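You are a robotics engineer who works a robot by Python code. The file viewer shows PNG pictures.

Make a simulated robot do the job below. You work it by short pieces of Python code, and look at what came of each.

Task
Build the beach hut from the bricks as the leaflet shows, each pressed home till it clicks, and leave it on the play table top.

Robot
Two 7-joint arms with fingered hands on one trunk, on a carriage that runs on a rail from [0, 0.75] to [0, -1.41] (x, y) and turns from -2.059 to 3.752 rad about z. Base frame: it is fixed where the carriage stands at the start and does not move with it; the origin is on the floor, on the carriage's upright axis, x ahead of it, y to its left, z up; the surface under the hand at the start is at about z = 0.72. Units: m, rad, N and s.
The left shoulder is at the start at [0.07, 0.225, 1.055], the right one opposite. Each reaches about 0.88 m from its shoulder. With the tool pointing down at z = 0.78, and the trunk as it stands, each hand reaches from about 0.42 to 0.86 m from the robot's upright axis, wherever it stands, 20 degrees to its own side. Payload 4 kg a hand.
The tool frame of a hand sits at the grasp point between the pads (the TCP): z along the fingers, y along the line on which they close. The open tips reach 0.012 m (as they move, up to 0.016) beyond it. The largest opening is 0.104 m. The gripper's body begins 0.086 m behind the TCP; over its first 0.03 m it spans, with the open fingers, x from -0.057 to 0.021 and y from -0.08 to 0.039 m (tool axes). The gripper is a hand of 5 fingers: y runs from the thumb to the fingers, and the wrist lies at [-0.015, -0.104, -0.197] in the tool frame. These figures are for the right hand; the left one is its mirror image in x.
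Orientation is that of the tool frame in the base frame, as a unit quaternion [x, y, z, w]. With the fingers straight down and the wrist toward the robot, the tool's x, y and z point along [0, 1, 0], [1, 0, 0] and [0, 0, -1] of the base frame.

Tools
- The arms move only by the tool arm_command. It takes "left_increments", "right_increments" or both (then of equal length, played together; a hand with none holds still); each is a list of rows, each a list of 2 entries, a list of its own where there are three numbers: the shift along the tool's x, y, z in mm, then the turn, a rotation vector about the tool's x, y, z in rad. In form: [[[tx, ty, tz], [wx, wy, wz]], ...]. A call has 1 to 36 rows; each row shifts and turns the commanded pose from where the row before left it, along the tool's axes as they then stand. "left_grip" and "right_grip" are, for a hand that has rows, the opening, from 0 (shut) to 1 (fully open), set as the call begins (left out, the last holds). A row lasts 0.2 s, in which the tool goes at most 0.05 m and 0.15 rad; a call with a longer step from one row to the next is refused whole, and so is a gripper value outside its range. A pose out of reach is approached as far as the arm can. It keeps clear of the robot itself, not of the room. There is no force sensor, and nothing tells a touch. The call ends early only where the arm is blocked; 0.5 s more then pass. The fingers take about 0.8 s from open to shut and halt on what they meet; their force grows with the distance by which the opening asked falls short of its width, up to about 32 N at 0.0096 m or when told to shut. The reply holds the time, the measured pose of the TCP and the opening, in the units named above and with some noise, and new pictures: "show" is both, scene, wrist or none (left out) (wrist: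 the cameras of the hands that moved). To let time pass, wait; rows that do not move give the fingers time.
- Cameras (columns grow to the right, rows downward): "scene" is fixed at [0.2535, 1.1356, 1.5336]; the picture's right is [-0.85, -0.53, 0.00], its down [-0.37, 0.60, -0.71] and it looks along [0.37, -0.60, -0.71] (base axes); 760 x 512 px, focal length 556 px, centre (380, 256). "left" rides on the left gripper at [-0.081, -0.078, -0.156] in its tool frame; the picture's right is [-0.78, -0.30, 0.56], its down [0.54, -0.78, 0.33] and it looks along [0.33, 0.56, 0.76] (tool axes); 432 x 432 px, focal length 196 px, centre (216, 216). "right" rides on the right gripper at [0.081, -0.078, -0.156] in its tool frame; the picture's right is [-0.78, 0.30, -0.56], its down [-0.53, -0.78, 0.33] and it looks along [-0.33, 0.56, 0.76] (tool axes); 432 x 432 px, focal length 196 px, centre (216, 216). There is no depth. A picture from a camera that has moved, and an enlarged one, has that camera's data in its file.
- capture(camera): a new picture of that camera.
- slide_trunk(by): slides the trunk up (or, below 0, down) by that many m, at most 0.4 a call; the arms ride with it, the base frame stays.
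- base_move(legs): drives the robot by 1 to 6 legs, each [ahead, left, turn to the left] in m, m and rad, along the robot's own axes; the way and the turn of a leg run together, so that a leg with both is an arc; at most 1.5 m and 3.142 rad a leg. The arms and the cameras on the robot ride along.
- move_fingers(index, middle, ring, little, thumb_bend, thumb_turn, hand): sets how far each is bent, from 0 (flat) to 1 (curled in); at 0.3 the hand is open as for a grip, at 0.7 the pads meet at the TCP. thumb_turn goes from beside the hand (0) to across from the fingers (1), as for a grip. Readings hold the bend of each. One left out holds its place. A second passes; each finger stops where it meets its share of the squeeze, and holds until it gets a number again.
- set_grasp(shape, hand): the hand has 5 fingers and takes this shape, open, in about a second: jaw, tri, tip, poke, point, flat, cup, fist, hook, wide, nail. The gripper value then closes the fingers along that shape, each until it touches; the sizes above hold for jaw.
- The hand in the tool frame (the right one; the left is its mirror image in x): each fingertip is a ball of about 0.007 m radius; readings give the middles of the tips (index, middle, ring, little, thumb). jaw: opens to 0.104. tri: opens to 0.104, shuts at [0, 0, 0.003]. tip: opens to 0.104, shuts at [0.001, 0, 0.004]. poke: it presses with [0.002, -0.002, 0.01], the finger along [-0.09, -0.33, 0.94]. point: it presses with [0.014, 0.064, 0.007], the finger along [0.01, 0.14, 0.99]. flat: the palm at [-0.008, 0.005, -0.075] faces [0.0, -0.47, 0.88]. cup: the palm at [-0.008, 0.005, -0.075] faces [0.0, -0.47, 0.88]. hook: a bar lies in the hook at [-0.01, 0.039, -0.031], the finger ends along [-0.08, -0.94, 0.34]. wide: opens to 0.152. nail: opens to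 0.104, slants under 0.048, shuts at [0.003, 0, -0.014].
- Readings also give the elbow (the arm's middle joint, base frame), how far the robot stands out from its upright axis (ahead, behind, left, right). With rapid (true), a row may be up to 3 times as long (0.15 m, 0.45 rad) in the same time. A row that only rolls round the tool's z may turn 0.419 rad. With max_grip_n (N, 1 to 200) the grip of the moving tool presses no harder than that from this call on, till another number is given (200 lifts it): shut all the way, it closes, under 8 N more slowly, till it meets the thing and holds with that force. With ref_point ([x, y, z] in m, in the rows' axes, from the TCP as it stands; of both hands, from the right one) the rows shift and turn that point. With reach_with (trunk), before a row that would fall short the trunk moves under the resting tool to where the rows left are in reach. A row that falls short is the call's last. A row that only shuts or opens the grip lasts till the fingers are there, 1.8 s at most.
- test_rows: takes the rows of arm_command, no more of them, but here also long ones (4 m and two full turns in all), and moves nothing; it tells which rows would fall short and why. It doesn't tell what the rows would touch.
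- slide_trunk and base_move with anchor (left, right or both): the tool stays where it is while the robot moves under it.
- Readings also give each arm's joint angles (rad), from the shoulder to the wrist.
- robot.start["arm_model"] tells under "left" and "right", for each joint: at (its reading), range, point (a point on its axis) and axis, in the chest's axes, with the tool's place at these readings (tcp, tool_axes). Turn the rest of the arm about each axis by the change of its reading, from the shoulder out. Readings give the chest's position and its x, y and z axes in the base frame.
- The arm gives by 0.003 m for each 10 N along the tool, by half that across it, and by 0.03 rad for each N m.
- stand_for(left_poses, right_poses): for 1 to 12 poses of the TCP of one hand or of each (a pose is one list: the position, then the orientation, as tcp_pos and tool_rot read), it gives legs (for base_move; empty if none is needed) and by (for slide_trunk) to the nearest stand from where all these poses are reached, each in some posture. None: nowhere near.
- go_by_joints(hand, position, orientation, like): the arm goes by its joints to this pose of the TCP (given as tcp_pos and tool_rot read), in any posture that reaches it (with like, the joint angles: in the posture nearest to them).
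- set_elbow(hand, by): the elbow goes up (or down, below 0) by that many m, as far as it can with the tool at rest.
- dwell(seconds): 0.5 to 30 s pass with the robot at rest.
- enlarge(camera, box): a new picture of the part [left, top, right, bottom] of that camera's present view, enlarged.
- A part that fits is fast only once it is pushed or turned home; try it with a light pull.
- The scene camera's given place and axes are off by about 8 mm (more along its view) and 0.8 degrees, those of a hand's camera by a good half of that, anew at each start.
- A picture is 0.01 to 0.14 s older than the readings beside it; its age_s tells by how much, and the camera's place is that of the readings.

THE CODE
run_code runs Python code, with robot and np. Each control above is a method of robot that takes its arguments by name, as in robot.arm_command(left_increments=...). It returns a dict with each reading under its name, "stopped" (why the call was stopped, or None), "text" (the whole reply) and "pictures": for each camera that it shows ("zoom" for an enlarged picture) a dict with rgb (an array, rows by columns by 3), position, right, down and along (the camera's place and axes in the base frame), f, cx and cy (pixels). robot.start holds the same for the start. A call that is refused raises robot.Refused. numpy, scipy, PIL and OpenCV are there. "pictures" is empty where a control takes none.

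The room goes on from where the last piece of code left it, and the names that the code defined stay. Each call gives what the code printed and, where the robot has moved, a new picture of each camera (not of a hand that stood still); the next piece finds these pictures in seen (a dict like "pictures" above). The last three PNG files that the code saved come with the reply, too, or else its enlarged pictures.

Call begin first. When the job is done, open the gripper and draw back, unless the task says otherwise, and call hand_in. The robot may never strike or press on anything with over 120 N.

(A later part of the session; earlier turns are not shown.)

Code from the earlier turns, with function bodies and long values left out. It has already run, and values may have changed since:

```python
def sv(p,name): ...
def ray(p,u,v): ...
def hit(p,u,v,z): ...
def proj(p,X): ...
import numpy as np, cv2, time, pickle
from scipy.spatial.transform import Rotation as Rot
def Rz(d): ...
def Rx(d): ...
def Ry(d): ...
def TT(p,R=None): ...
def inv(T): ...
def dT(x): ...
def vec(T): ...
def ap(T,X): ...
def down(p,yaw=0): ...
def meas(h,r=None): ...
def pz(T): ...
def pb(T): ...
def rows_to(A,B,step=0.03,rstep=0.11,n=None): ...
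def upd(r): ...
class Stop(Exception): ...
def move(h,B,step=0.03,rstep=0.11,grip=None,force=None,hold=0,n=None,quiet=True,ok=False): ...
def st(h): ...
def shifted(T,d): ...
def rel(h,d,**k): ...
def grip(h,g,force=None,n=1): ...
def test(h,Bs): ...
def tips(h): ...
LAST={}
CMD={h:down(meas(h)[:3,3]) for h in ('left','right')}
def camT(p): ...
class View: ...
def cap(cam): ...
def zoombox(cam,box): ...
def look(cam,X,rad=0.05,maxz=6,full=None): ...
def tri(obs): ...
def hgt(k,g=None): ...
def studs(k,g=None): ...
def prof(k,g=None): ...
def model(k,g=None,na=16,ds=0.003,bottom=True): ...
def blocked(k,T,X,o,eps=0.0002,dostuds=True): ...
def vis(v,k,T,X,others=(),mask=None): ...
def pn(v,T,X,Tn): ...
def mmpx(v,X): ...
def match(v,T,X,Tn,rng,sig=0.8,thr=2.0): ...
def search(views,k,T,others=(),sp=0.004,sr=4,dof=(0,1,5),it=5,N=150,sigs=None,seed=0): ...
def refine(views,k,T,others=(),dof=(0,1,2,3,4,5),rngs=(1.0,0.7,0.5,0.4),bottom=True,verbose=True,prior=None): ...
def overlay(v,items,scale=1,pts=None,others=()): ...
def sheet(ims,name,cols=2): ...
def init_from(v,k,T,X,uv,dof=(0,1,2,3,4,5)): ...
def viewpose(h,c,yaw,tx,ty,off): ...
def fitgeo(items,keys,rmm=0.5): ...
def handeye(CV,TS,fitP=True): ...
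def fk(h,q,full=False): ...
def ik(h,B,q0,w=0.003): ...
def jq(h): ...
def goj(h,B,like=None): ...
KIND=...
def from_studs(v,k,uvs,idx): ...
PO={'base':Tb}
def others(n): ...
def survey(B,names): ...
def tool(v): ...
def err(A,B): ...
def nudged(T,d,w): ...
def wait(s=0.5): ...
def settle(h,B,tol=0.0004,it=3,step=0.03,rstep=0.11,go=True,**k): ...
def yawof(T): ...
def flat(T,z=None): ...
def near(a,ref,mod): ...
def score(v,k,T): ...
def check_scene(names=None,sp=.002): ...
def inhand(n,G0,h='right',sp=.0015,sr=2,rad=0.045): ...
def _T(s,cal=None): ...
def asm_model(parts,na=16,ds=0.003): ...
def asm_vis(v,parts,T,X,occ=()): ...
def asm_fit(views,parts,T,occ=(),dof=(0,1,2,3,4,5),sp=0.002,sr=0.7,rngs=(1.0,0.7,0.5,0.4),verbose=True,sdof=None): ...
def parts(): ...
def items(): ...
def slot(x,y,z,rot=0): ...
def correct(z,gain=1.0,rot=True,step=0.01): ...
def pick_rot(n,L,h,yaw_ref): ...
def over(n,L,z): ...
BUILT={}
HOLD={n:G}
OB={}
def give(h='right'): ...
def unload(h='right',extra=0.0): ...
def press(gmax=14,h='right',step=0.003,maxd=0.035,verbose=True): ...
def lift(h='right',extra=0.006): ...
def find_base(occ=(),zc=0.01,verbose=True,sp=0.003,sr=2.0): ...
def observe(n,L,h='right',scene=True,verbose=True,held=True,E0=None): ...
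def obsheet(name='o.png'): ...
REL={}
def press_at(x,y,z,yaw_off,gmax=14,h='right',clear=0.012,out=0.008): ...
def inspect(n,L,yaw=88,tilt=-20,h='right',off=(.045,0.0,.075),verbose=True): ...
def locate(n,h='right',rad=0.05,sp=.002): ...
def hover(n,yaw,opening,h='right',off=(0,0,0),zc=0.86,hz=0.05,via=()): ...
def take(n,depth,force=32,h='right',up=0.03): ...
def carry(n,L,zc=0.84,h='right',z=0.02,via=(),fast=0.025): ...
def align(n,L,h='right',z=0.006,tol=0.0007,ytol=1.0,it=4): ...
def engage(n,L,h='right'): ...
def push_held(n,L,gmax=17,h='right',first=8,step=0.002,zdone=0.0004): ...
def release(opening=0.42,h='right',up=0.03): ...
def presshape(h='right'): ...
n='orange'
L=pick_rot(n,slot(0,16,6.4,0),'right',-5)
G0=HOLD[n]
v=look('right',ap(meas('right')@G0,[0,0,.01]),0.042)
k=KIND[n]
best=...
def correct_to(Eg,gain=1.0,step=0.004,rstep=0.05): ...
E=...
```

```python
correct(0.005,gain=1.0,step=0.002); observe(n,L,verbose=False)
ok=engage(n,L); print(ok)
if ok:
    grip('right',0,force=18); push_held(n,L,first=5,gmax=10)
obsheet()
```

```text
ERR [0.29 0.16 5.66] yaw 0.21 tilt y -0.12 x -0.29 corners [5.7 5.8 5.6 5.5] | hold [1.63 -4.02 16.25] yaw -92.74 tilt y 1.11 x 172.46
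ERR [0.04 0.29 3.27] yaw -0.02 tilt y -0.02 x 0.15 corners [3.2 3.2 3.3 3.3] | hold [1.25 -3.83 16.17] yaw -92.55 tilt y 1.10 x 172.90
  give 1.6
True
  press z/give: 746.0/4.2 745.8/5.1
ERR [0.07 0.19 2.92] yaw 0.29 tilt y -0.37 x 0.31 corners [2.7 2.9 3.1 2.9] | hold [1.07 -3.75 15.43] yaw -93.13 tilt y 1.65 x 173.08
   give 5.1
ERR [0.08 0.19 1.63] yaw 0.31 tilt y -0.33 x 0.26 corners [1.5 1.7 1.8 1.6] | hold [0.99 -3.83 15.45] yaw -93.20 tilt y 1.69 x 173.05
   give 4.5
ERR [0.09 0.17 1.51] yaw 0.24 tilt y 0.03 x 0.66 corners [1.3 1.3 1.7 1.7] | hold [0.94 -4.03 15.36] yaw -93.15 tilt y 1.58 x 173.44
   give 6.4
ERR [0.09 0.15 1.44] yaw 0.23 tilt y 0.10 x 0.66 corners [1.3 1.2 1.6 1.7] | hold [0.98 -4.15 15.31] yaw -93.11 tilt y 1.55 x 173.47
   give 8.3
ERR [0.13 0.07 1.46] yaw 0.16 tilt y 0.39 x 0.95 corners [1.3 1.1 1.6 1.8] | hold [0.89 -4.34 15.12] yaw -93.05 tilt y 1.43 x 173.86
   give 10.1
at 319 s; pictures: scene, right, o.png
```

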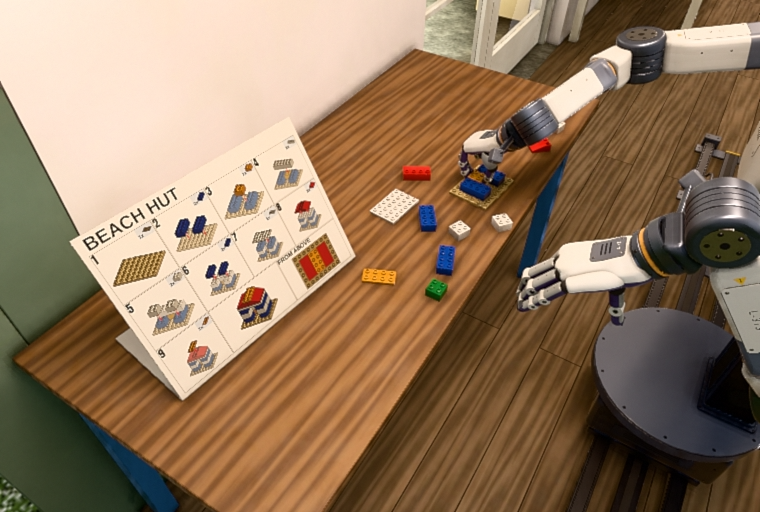

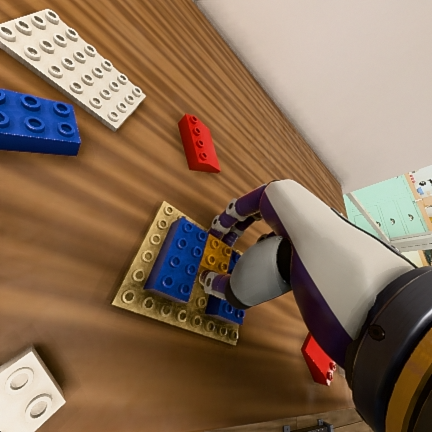

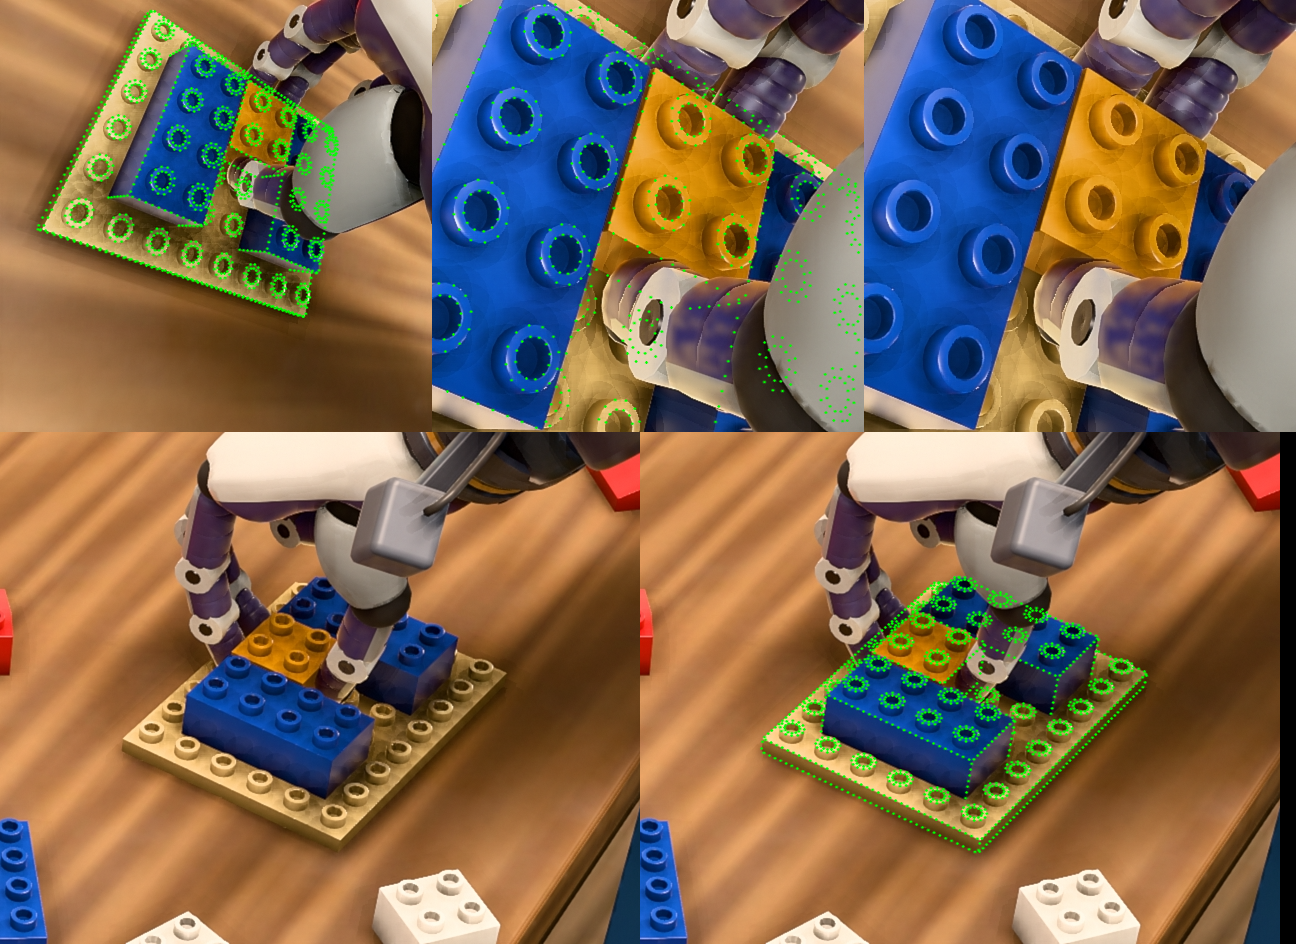

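```python
release(0.42,up=0.032); presshape()
find=find_base(); PO['base']=find[1]
press_at(0,16,6.4+19.2+4.5,0,gmax=13,out=0.03)
inspect(n,L,yaw=10,tilt=-10); obsheet()
```

```text
scene base [591.40 132.00 720.30] yaw -96.14 tilt y 0.00 x 0.00 frac 0.77
  press z/give: 762.4/-0.4 761.1/1.3 759.5/2.7 758.6/4.8 757.9/7.1 758.0/10.2 757.8/13.0 757.5/13.7
  scene base [595.23 133.06 720.30] yaw -96.85 tilt y 0.00 x 0.00 frac 0.84
  asm [594.75 133.37 721.52] yaw -96.80 tilt y -0.12 x 0.09 | right 1448/1602 med 0.19; right 629/692 med 0.27
  fit (2, 2, 'b') [610.99 131.09 726.78] yaw 173.07 tilt y -0.20 x 0.08 | right 153/179 med 0.28; scene 142/159 med 0.43
  hand only [0.31 -0.08 0.26] yaw 0.01 tilt y -0.42 x -0.28
ERR [0.11 0.08 0.08] yaw -0.08 tilt y -0.20 x 0.08 corners [-0.   0.1  0.2  0. ]
at 340 s; pictures: scene, right, o.png
```

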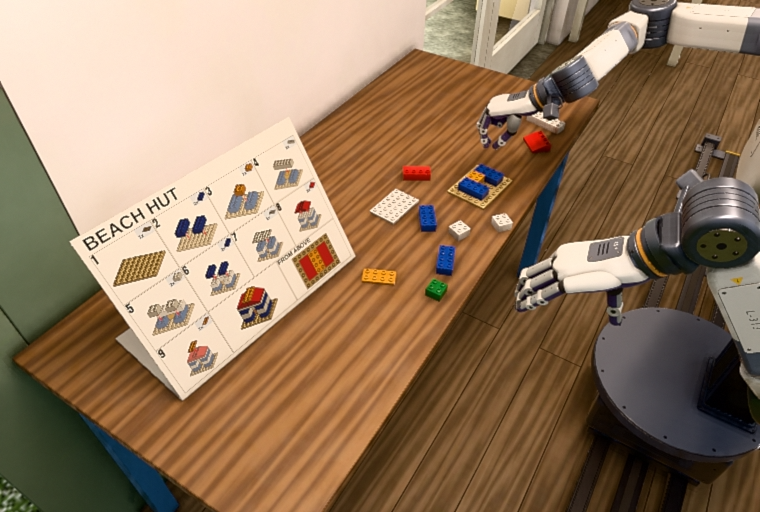

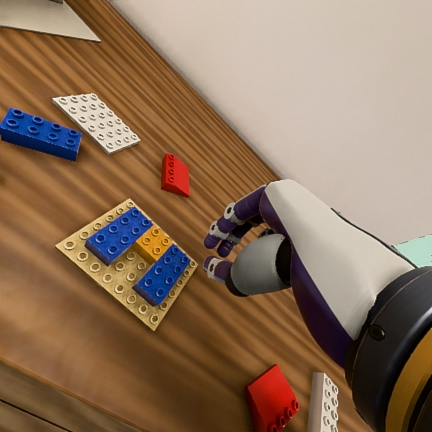

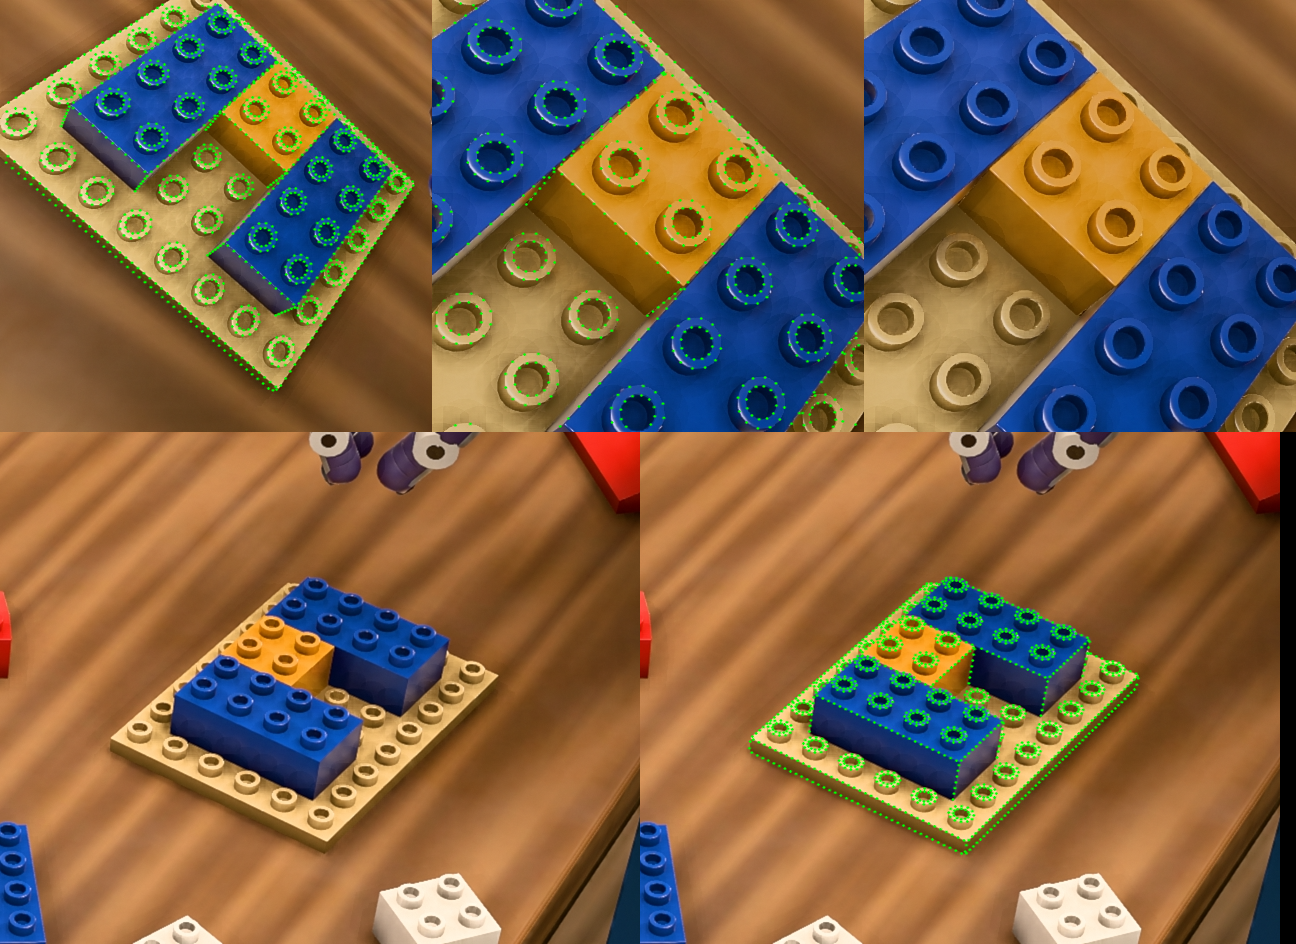

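```python
BUILT[n]=L
n='w26'
hover(n,77,0.5,zc=0.83); take(n,0.0165,force=16)
```

```text
asm [563.13 -202.72 721.60] yaw 167.06 tilt y 0.00 x 0.00 | right 456/528 med 0.23
  in tool [-1.68 -0.88 49.93] yaw -0.13 tilt y 0.05 x 179.66
  asm [563.04 -201.42 720.38] yaw 167.08 tilt y 0.00 x 0.00 | right 478/528 med 0.26
  in tool [0.03 0.80 50.07] yaw -0.14 tilt y 0.02 x 179.79
  asm [563.27 -202.06 720.39] yaw 167.11 tilt y 0.00 x 0.00 | right 352/526 med 0.31
  before [-0.44 0.33 17.28] yaw -0.13 tilt y 0.02 x -179.76 give 1.4
right cmd [563.6 -202.4 766.2] yaw 77.36 tilt y -0.55 x 0.07 | meas [561.8 -201.8 767.3] yaw 77.03 tilt y -0.46 x 0.05 gap 0.0254 t 351.8
  tips [  8.6  20.1   4.   -9.7  19.    3.6   0.1 -22.1   2.9]
  fit (6, 2, 'b') [561.64 -204.80 750.54] yaw 165.71 tilt y 1.27 x 0.60 | right 335/527 med 0.23
in tool [-0.64 -2.27 16.03] yaw 1.18 tilt y -1.29 x -179.04
at 352 s; pictures: scene, right, o.png
```

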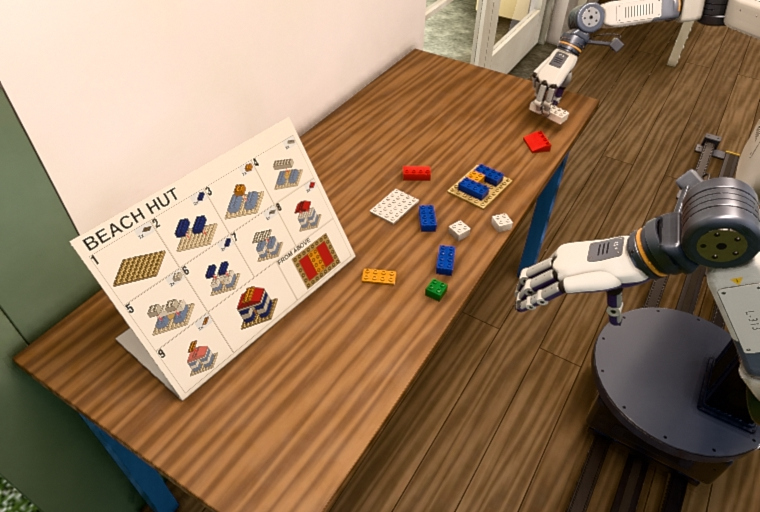

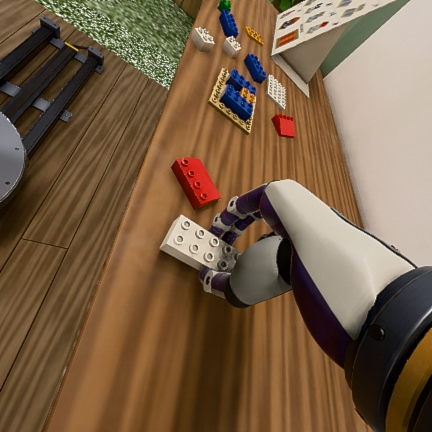

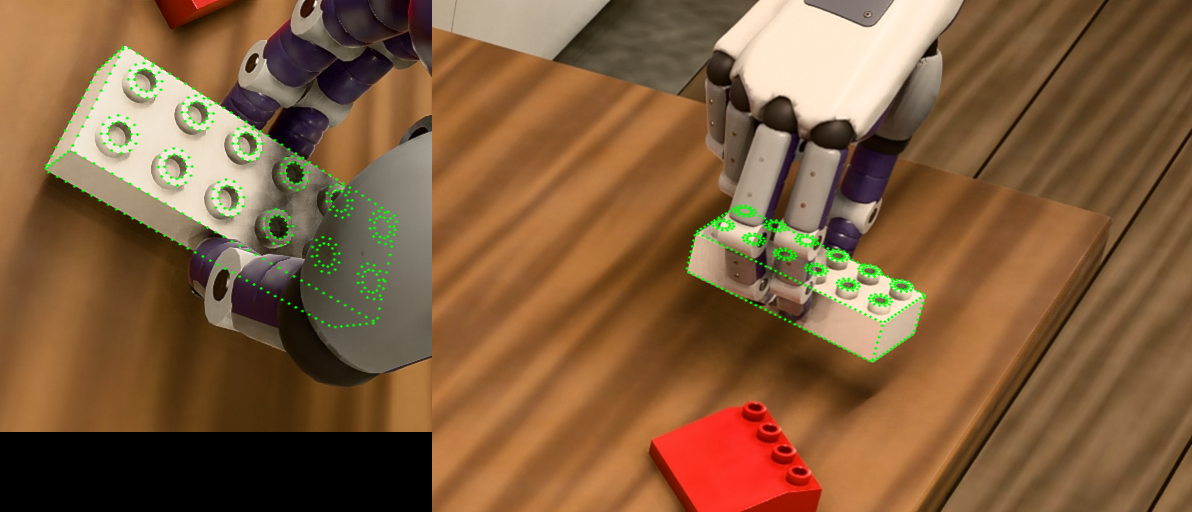

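```python
L=pick_rot(n,slot(0,16,25.6,0),'right',-7)
carry(n,L,z=0.025,zc=0.82); ok=align(n,L,ytol=0.7); print(ok); obsheet()
```

```text
right cmd [613.1 131.2 787.0] yaw -5.67 tilt y -0.99 x 1.27 | meas [612.4 131.6 786.4] yaw -5.76 tilt y -0.75 x 1.17 gap 0.0245 t 358.0
  q [ 1.445 -0.073 -1.632  1.234  0.81  -1.391  1.517]
  scene base [595.27 132.95 720.30] yaw -96.84 tilt y 0.00 x 0.00 frac 0.81
  asm [594.41 133.23 721.84] yaw -96.83 tilt y -0.17 x 0.04 | right 1139/1317 med 0.27; right 734/910 med 0.29
  fit (6, 2, 'b') [612.04 131.22 769.89] yaw 82.40 tilt y -0.81 x -0.96 | right 341/527 med 0.19; scene 395/522 med 0.36
  hand only [0.30 -0.84 23.98] yaw -0.76 tilt y -0.85 x -0.86
ERR [0.28 -0.87 23.99] yaw -0.76 tilt y -0.81 x -0.96 corners [23.6 24.9 24.4 23. ] | hold [-0.21 -2.46 16.22] yaw 1.75 tilt y -0.26 x 179.71
ERR [-0.43 -0.46 9.22] yaw 0.82 tilt y -0.22 x -0.14 corners [9.1 9.4 9.4 9. ] | hold [-0.62 -2.46 16.17] yaw 0.66 tilt y -0.20 x 179.77
ERR [-0.62 -0.25 6.13] yaw 0.81 tilt y 0.08 x 0.26 corners [6.1 6.  6.1 6.3] | hold [-0.61 -2.46 16.16] yaw 0.66 tilt y -0.20 x 179.77
ERR [0.16 0.38 6.03] yaw 0.31 tilt y 0.09 x 0.32 corners [6.  5.9 6.  6.2] | hold [-0.61 -2.48 16.14] yaw 0.66 tilt y -0.23 x 179.80
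True
at 361 s; pictures: scene, right, o.png
```

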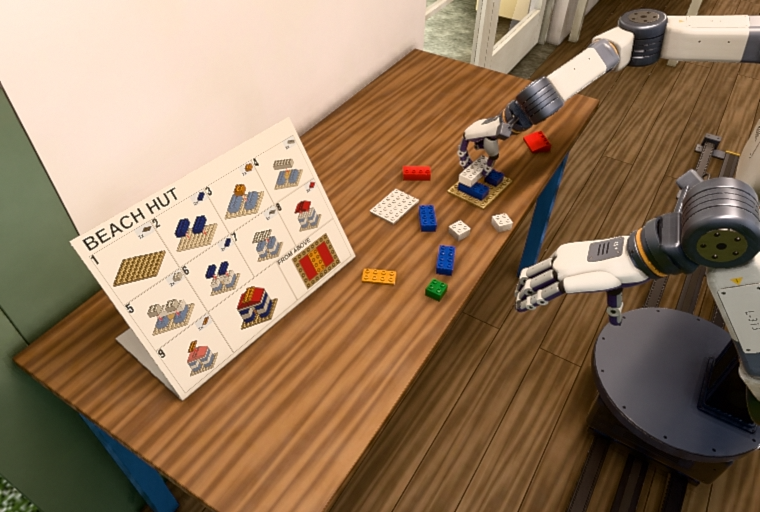

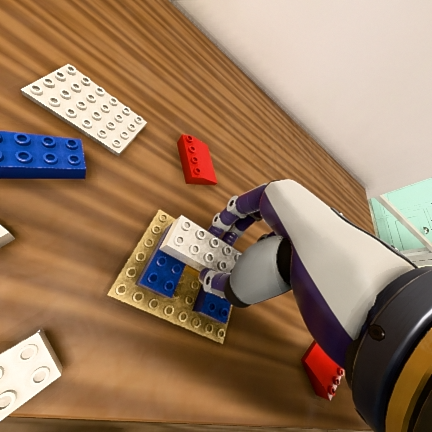

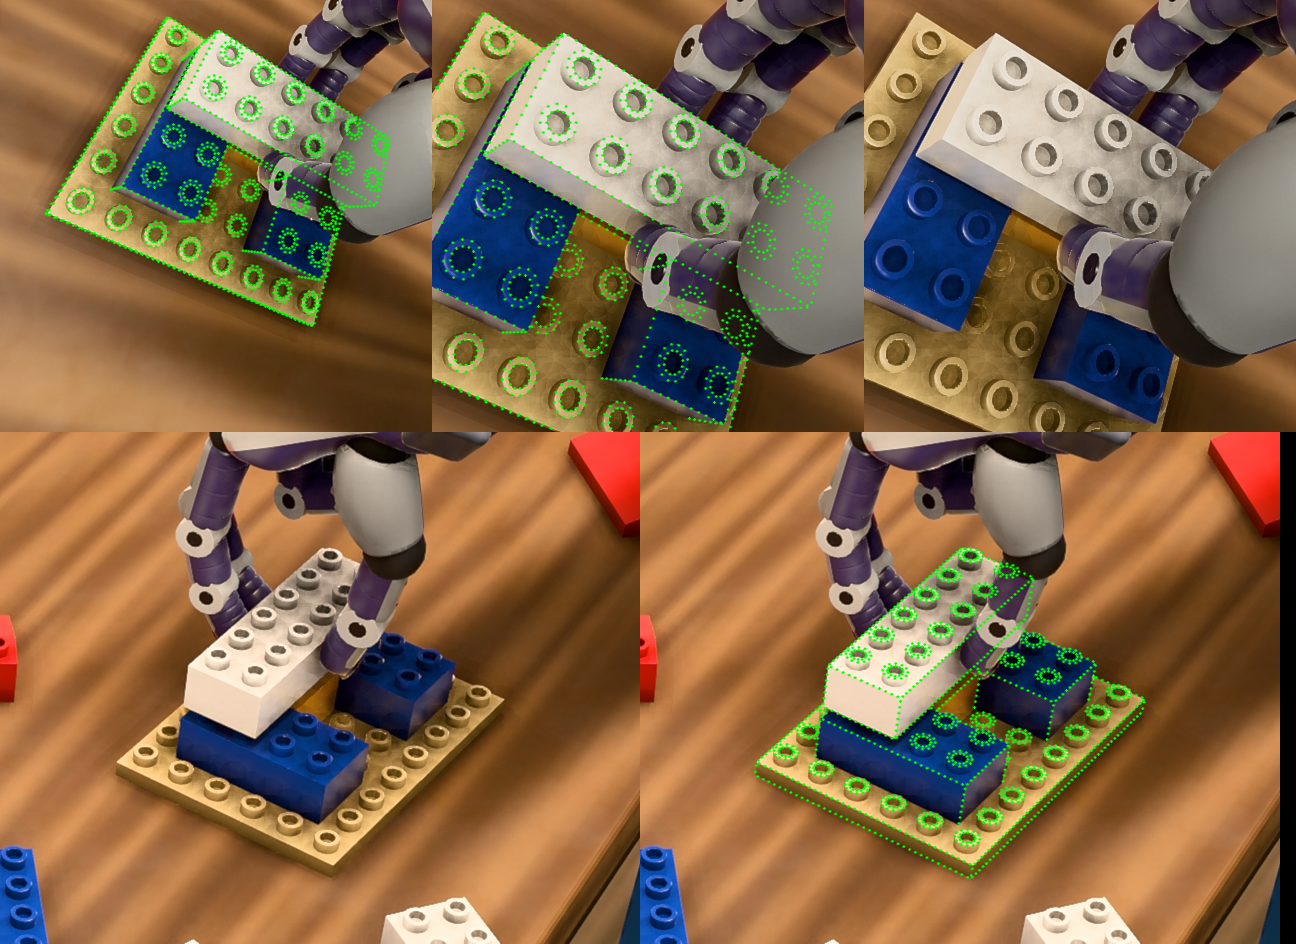

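```python
ok=engage(n,L); print(ok)
if ok:
    grip('right',0,force=26); push_held(n,L,first=12,gmax=21,step=0.0025)
obsheet()
```

```text
ERR [-0.06 -0.08 3.50] yaw -0.05 tilt y 0.11 x -0.45 corners [3.7 3.5 3.3 3.5] | hold [-0.76 -2.52 15.74] yaw 0.53 tilt y -0.25 x 179.86
  give 0.9
True
  press z/give: 765.3/4.7 765.0/7.4 764.1/9.5 763.7/11.9 761.9/11.1 761.6/12.0
ERR [-0.05 -0.06 2.98] yaw -0.05 tilt y 0.18 x -0.04 corners [3.1 2.8 2.8 3.1] | hold [-0.95 -2.56 13.49] yaw 0.22 tilt y -0.60 x -179.16
   give 12.6
ERR [-0.07 -0.08 2.90] yaw -0.05 tilt y 0.18 x 0.09 corners [3.  2.7 2.8 3.1] | hold [-1.05 -2.72 12.63] yaw 0.23 tilt y -0.61 x -179.00
   give 15.0
ERR [-0.06 -0.08 2.90] yaw -0.05 tilt y 0.17 x 0.16 corners [3.  2.7 2.8 3.1] | hold [-1.25 -2.86 11.05] yaw 0.23 tilt y -0.57 x -178.92
   give 14.9
ERR [-0.09 -0.07 2.83] yaw -0.08 tilt y 0.16 x 0.24 corners [2.9 2.6 2.8 3. ] | hold [-1.46 -2.81 8.73] yaw 0.25 tilt y -0.59 x -178.86
   give 15.2
ERR [0.55 -2.90 -5.31] yaw 0.89 tilt y -4.45 x -2.68 corners [-8.3 -0.8 -2.3 -9.8] | hold [-0.58 0.58 6.64] yaw -0.72 tilt y 4.20 x 177.85
   give 7.2
at 373 s; pictures: scene, right, o.png
```

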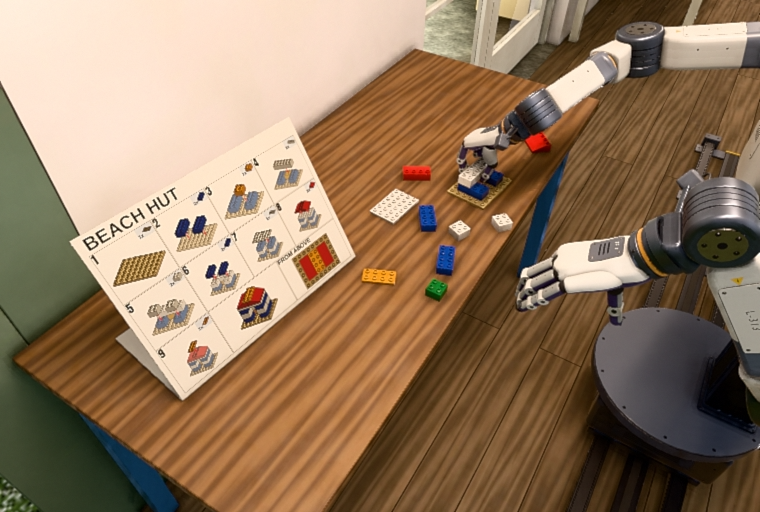

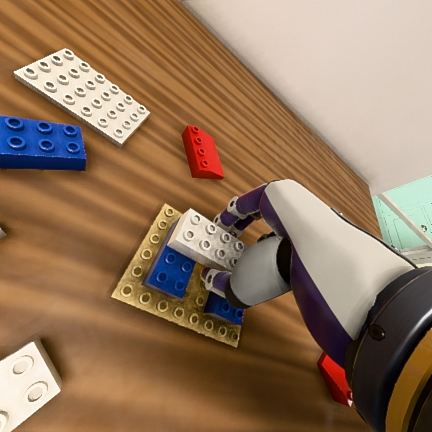

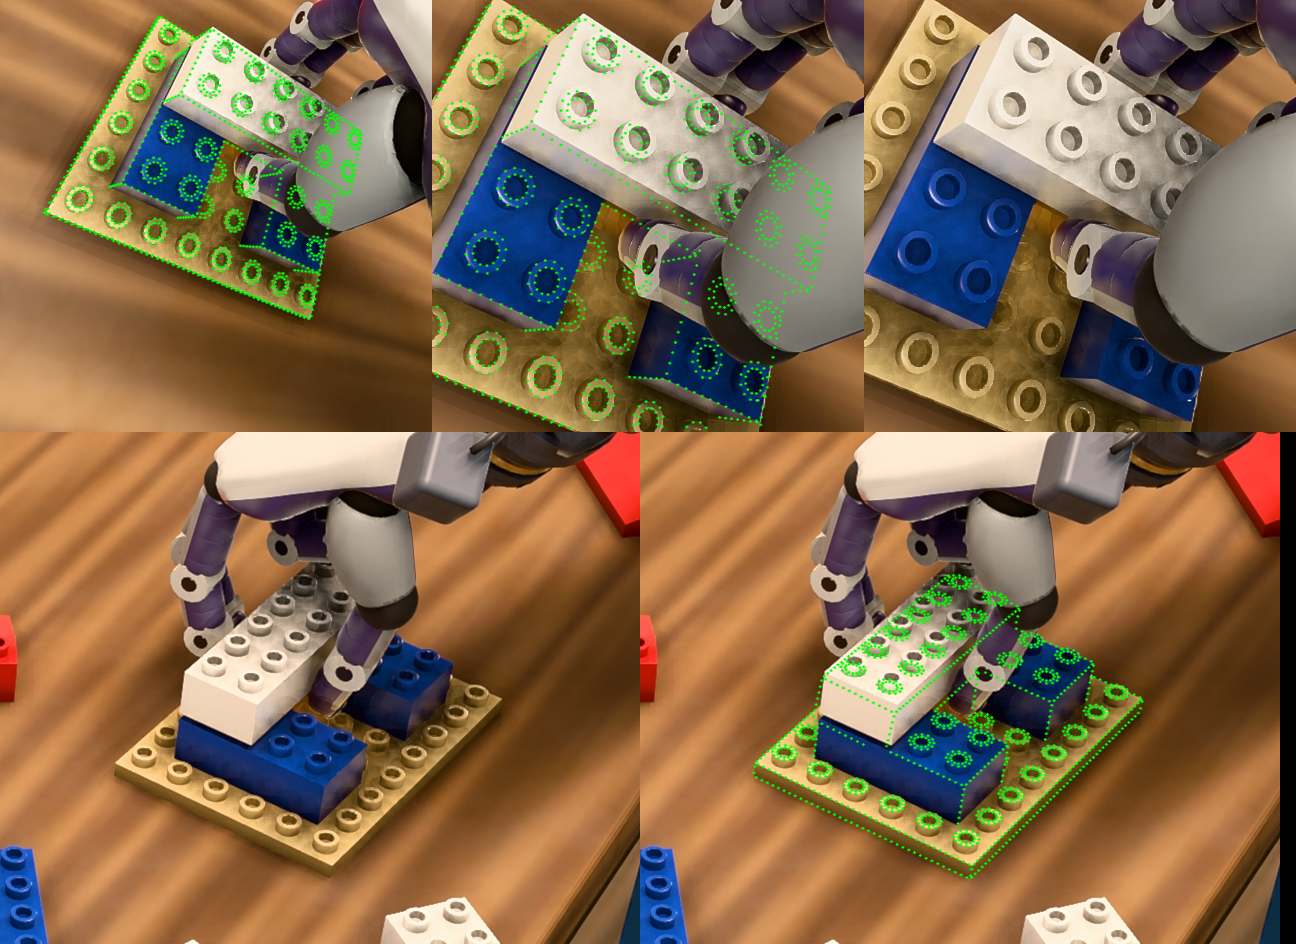

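```python
st('right')
rel('right',[0,0,0.005],step=0.0025,hold=1); print(give())
grip('right',0.52); wait(); st('right')
rel('right',[0,0,0.05],step=0.012,hold=1); presshape()
REL[n]=TT([0,0,0.003]); observe(n,L,held=False); obsheet()
```

```text
right cmd [612.3 131.8 739.6] yaw -6.02 tilt y -0.24 x 0.45 | meas [611.4 133.3 746.8] yaw -6.33 tilt y -0.71 x 0.44 gap 0.0237 t 372.6
4.499999999999726
right cmd [612.3 131.8 744.6] yaw -6.02 tilt y -0.24 x 0.45 | meas [611.9 132.4 744.6] yaw -6.24 tilt y -0.32 x 0.02 gap 0.054 t 375.4
  scene base [594.97 133.38 720.30] yaw -96.49 tilt y 0.00 x 0.00 frac 0.85
  asm [593.73 134.45 721.37] yaw -96.51 tilt y -0.00 x 0.08 | right 1069/1181 med 0.24; right 731/818 med 0.28
  fit (6, 2, 'b') [610.95 131.50 748.73] yaw 83.49 tilt y 0.16 x 0.25 | right 348/528 med 0.20; scene 396/523 med 0.36
  hand only [-0.06 -0.11 2.78] yaw -0.01 tilt y 0.16 x 0.31
ERR [-0.05 -0.09 2.83] yaw -0.01 tilt y 0.16 x 0.25 corners [2.9 2.6 2.8 3. ]
at 379 s; pictures: scene, right, o.png
```

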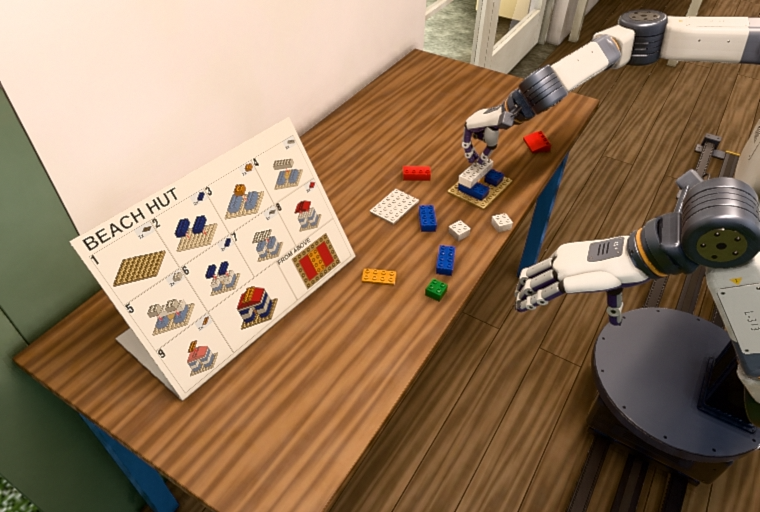

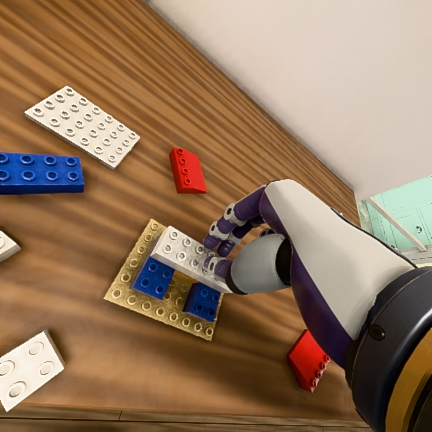

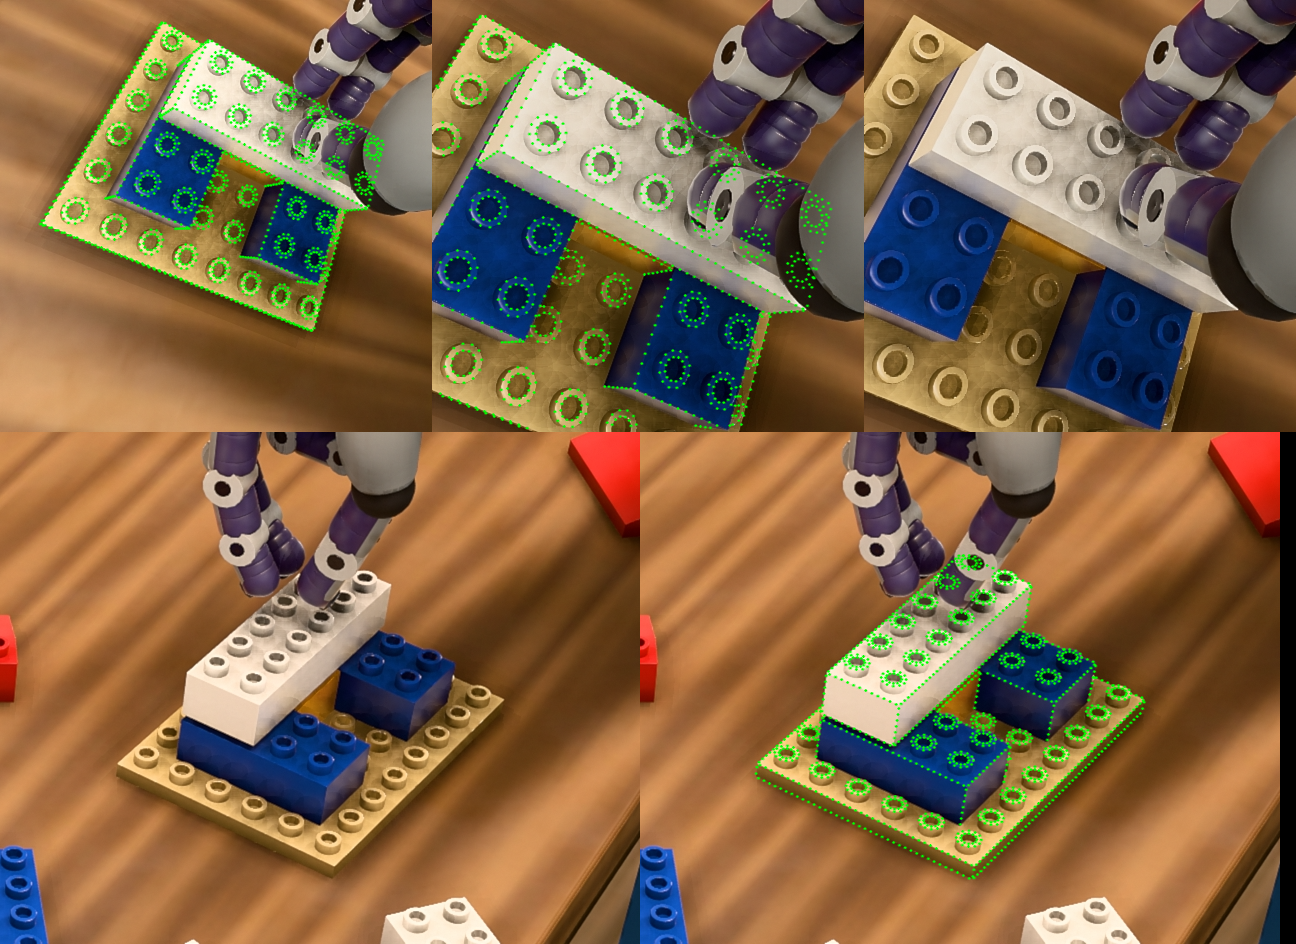

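```python
def rebase(n=None,L=None,verbose=False):
    occ=[] if n is None or n in BUILT else [(KIND[n],PO['base']@L@REL.get(n,np.eye(4)))]
    vs,T,fr=find_base(occ,0.02,verbose)
    if fr>0.4: PO['base']=T
    else: print('rebase poor',fr)
press_at(-16,16,25.6+19.2+4+2,0,gmax=18,out=0.015); wait(); observe(n,L,held=False,verbose=False,E0=TT([0,0,0.0016]))
press_at(16,16,25.6+19.2+4+2,0,gmax=18,out=0.015); wait(); observe(n,L,held=False,verbose=False,E0=TT([0,0,0.0005]))
obsheet()
```

```text
press z/give: 784.1/0.2 783.1/2.2 782.8/4.9 782.3/7.4 781.0/9.1 782.2/13.3 779.1/13.2 779.0/16.1 778.7/18.0 779.7/20.0
ERR [-0.07 -0.12 1.90] yaw -0.03 tilt y 0.64 x -5.15 corners [ 3.9  2.8 -0.1  1. ] 
  press z/give: 783.4/0.8 781.0/1.4 780.9/4.3 781.1/7.5 780.8/10.2 779.0/11.4 778.9/14.3 777.4/15.8 778.6/19.5
ERR [0.04 -0.14 0.68] yaw 0.04 tilt y -0.74 x -0.34 corners [ 0.2  1.4  1.2 -0. ]
at 411 s; pictures: scene, right, o.png
```

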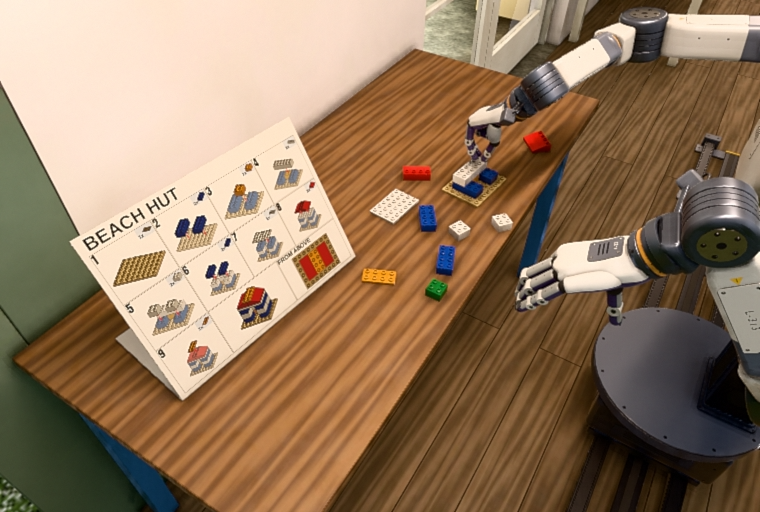

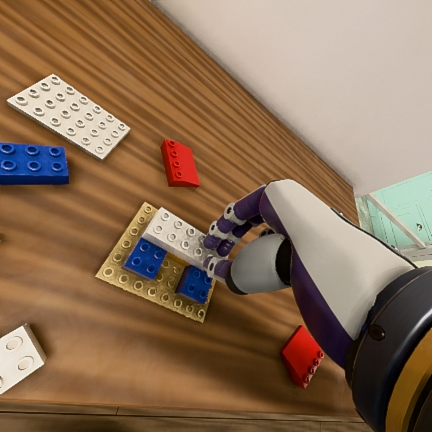

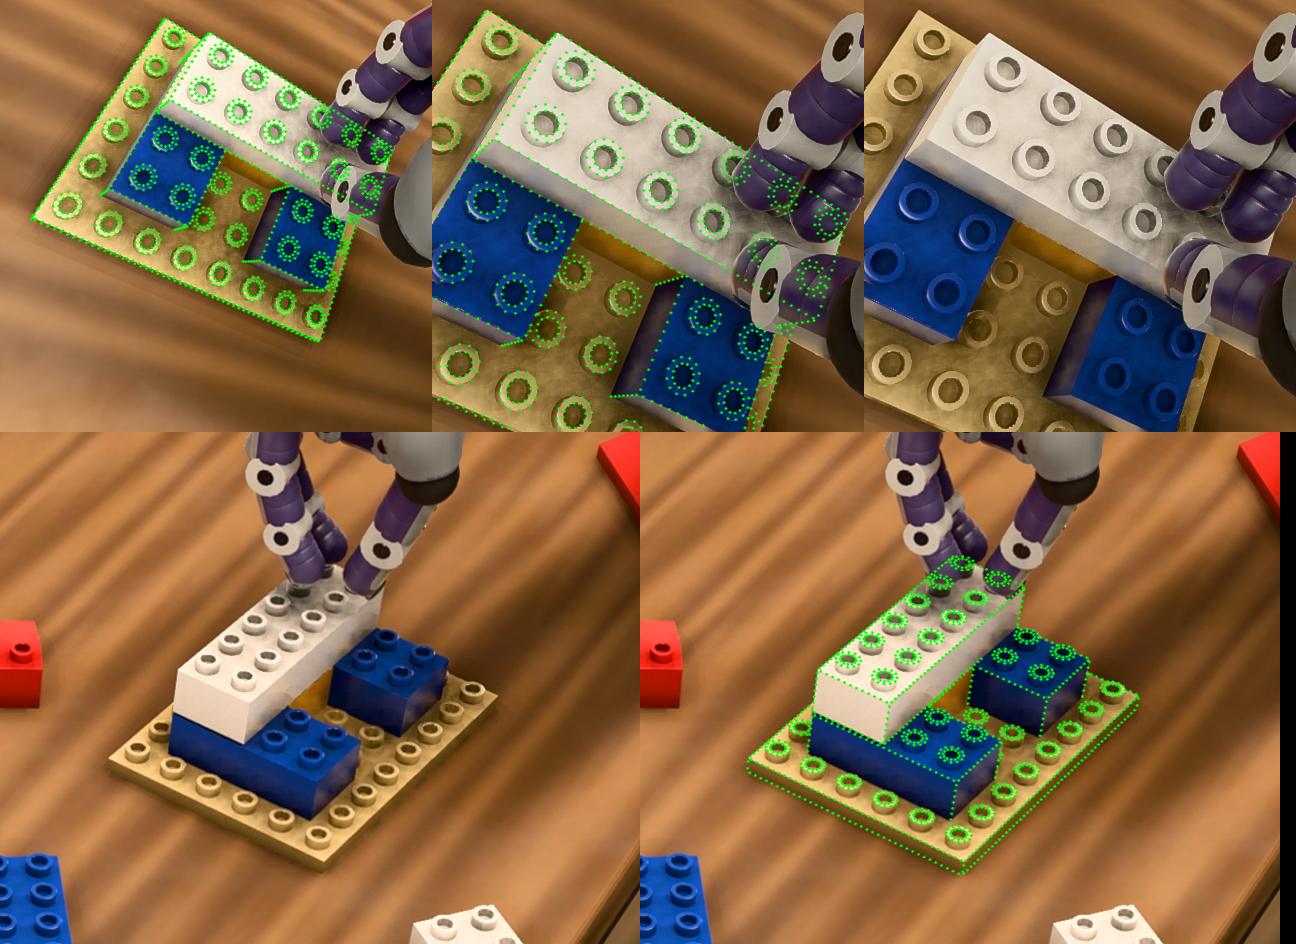

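```python
press_at(-32,16,25.6+19.2+4+1,0,gmax=17,out=0.015); wait(); observe(n,L,held=False,verbose=False,E0=np.eye(4))
inspect(n,L,yaw=5,tilt=-15); obsheet()
```

```text
press z/give: 781.4/0.1 780.0/1.7 778.4/3.1 778.2/5.9 778.1/8.8 777.9/11.6 777.5/14.2 776.9/16.6 777.4/18.1
ERR [0.02 -0.07 0.25] yaw 0.03 tilt y 0.14 x 0.24 corners [0.3 0.1 0.2 0.4] 
  scene base [611.77 136.12 720.30] yaw -98.55 tilt y 0.00 x 0.00 frac 0.80
  asm [610.77 136.24 720.47] yaw -98.48 tilt y -0.05 x 0.08 | right 1089/1178 med 0.17; right 561/617 med 0.24
  fit (6, 2, 'b') [627.72 133.73 746.04] yaw 81.48 tilt y 0.16 x 0.20 | right 449/474 med 0.23; scene 374/483 med 0.34
  hand only [0.02 -0.12 0.11] yaw 0.05 tilt y 0.10 x 0.30
ERR [0.00 -0.13 0.14] yaw 0.03 tilt y 0.16 x 0.20 corners [ 0.2 -0.   0.1  0.3]
at 428 s; pictures: scene, right, o.png
```

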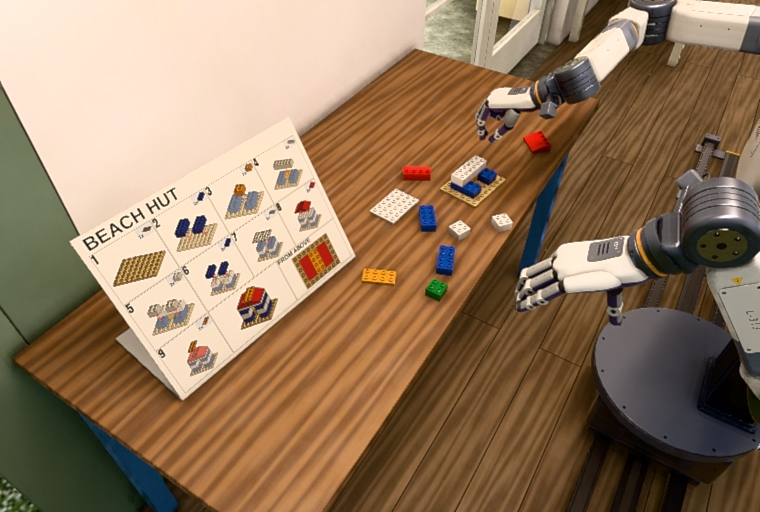

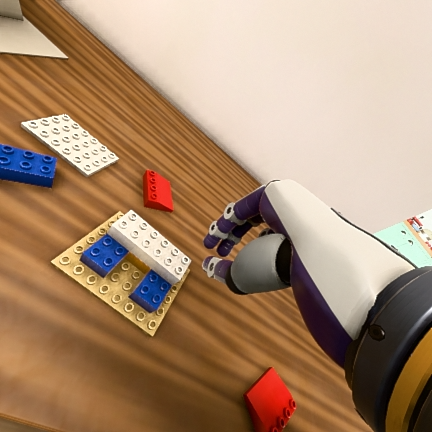

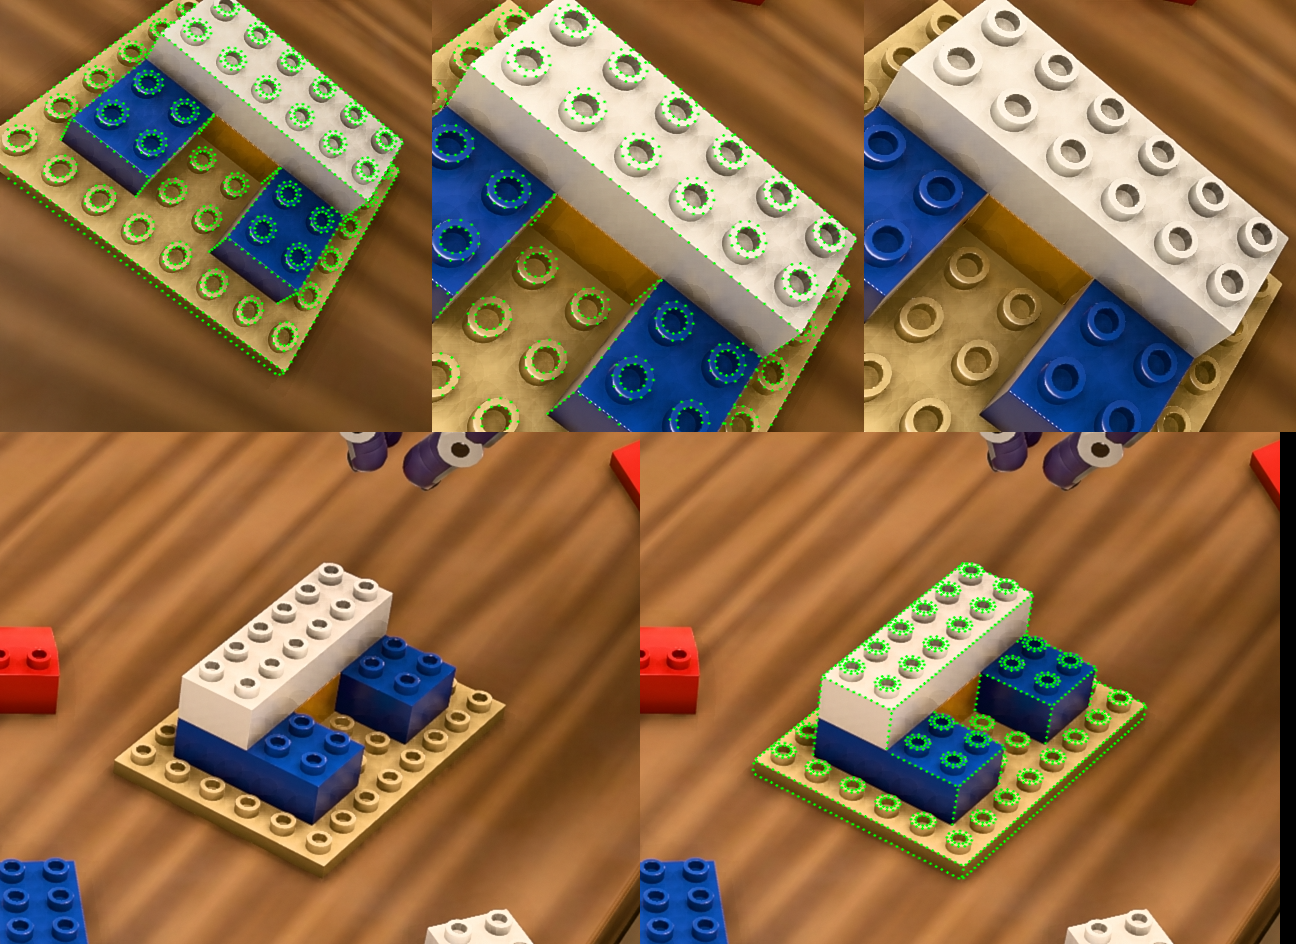

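```python
BUILT[n]=L
move('right',down([0.58,0.0,0.88],20))
def basepose(): 
    x,y,a=LAST['r']['robot x, y, heading']; return TT([x,y,0],Rz(np.degrees(a)))
def drive(left):
    A=basepose(); r=upd(robot.base_move(legs=[[0.0,float(left),0.0]])); wait(); B=basepose(); print(pb(A),'->',pb(B))
    for h in CMD:
        CMD[h]=B@inv(A)@CMD[h]; st(h)
drive(0.22)
print(LAST['r']['stands out'])
v=look('right',PO['base'][:3,3]+[0,0,.02],0.09); T=asm_fit([v],parts(),PO['base'],sp=.004,sr=1); print(pb(PO['base']))
```

```text
[-1.60 -1.00 0.00] yaw -0.11 tilt y 0.00 x 0.00 -> [0.70 219.00 0.00] yaw 0.34 tilt y 0.00 x 0.00
left cmd [287.6 802.3 950.0] yaw 10.46 tilt y 0.00 x 0.00 | meas [291.2 802.4 948.7] yaw 10.07 tilt y -0.06 x -0.25 gap 0.104 t 432.4
right cmd [582.3 224.7 880.0] yaw 20.46 tilt y 0.00 x 0.00 | meas [580.5 222.2 879.4] yaw 19.79 tilt y 0.31 x -0.36 gap 0.0039 t 432.4
[0.632, 0.228, 0.749, 1.851]
  asm [611.92 135.25 721.07] yaw -98.55 tilt y 0.05 x 0.03 | right 1305/1665 med 0.25
[611.77 136.12 720.30] yaw -98.55 tilt y 0.00 x 0.00
at 432 s; pictures: scene, right, left, 1080_zoom.png
```

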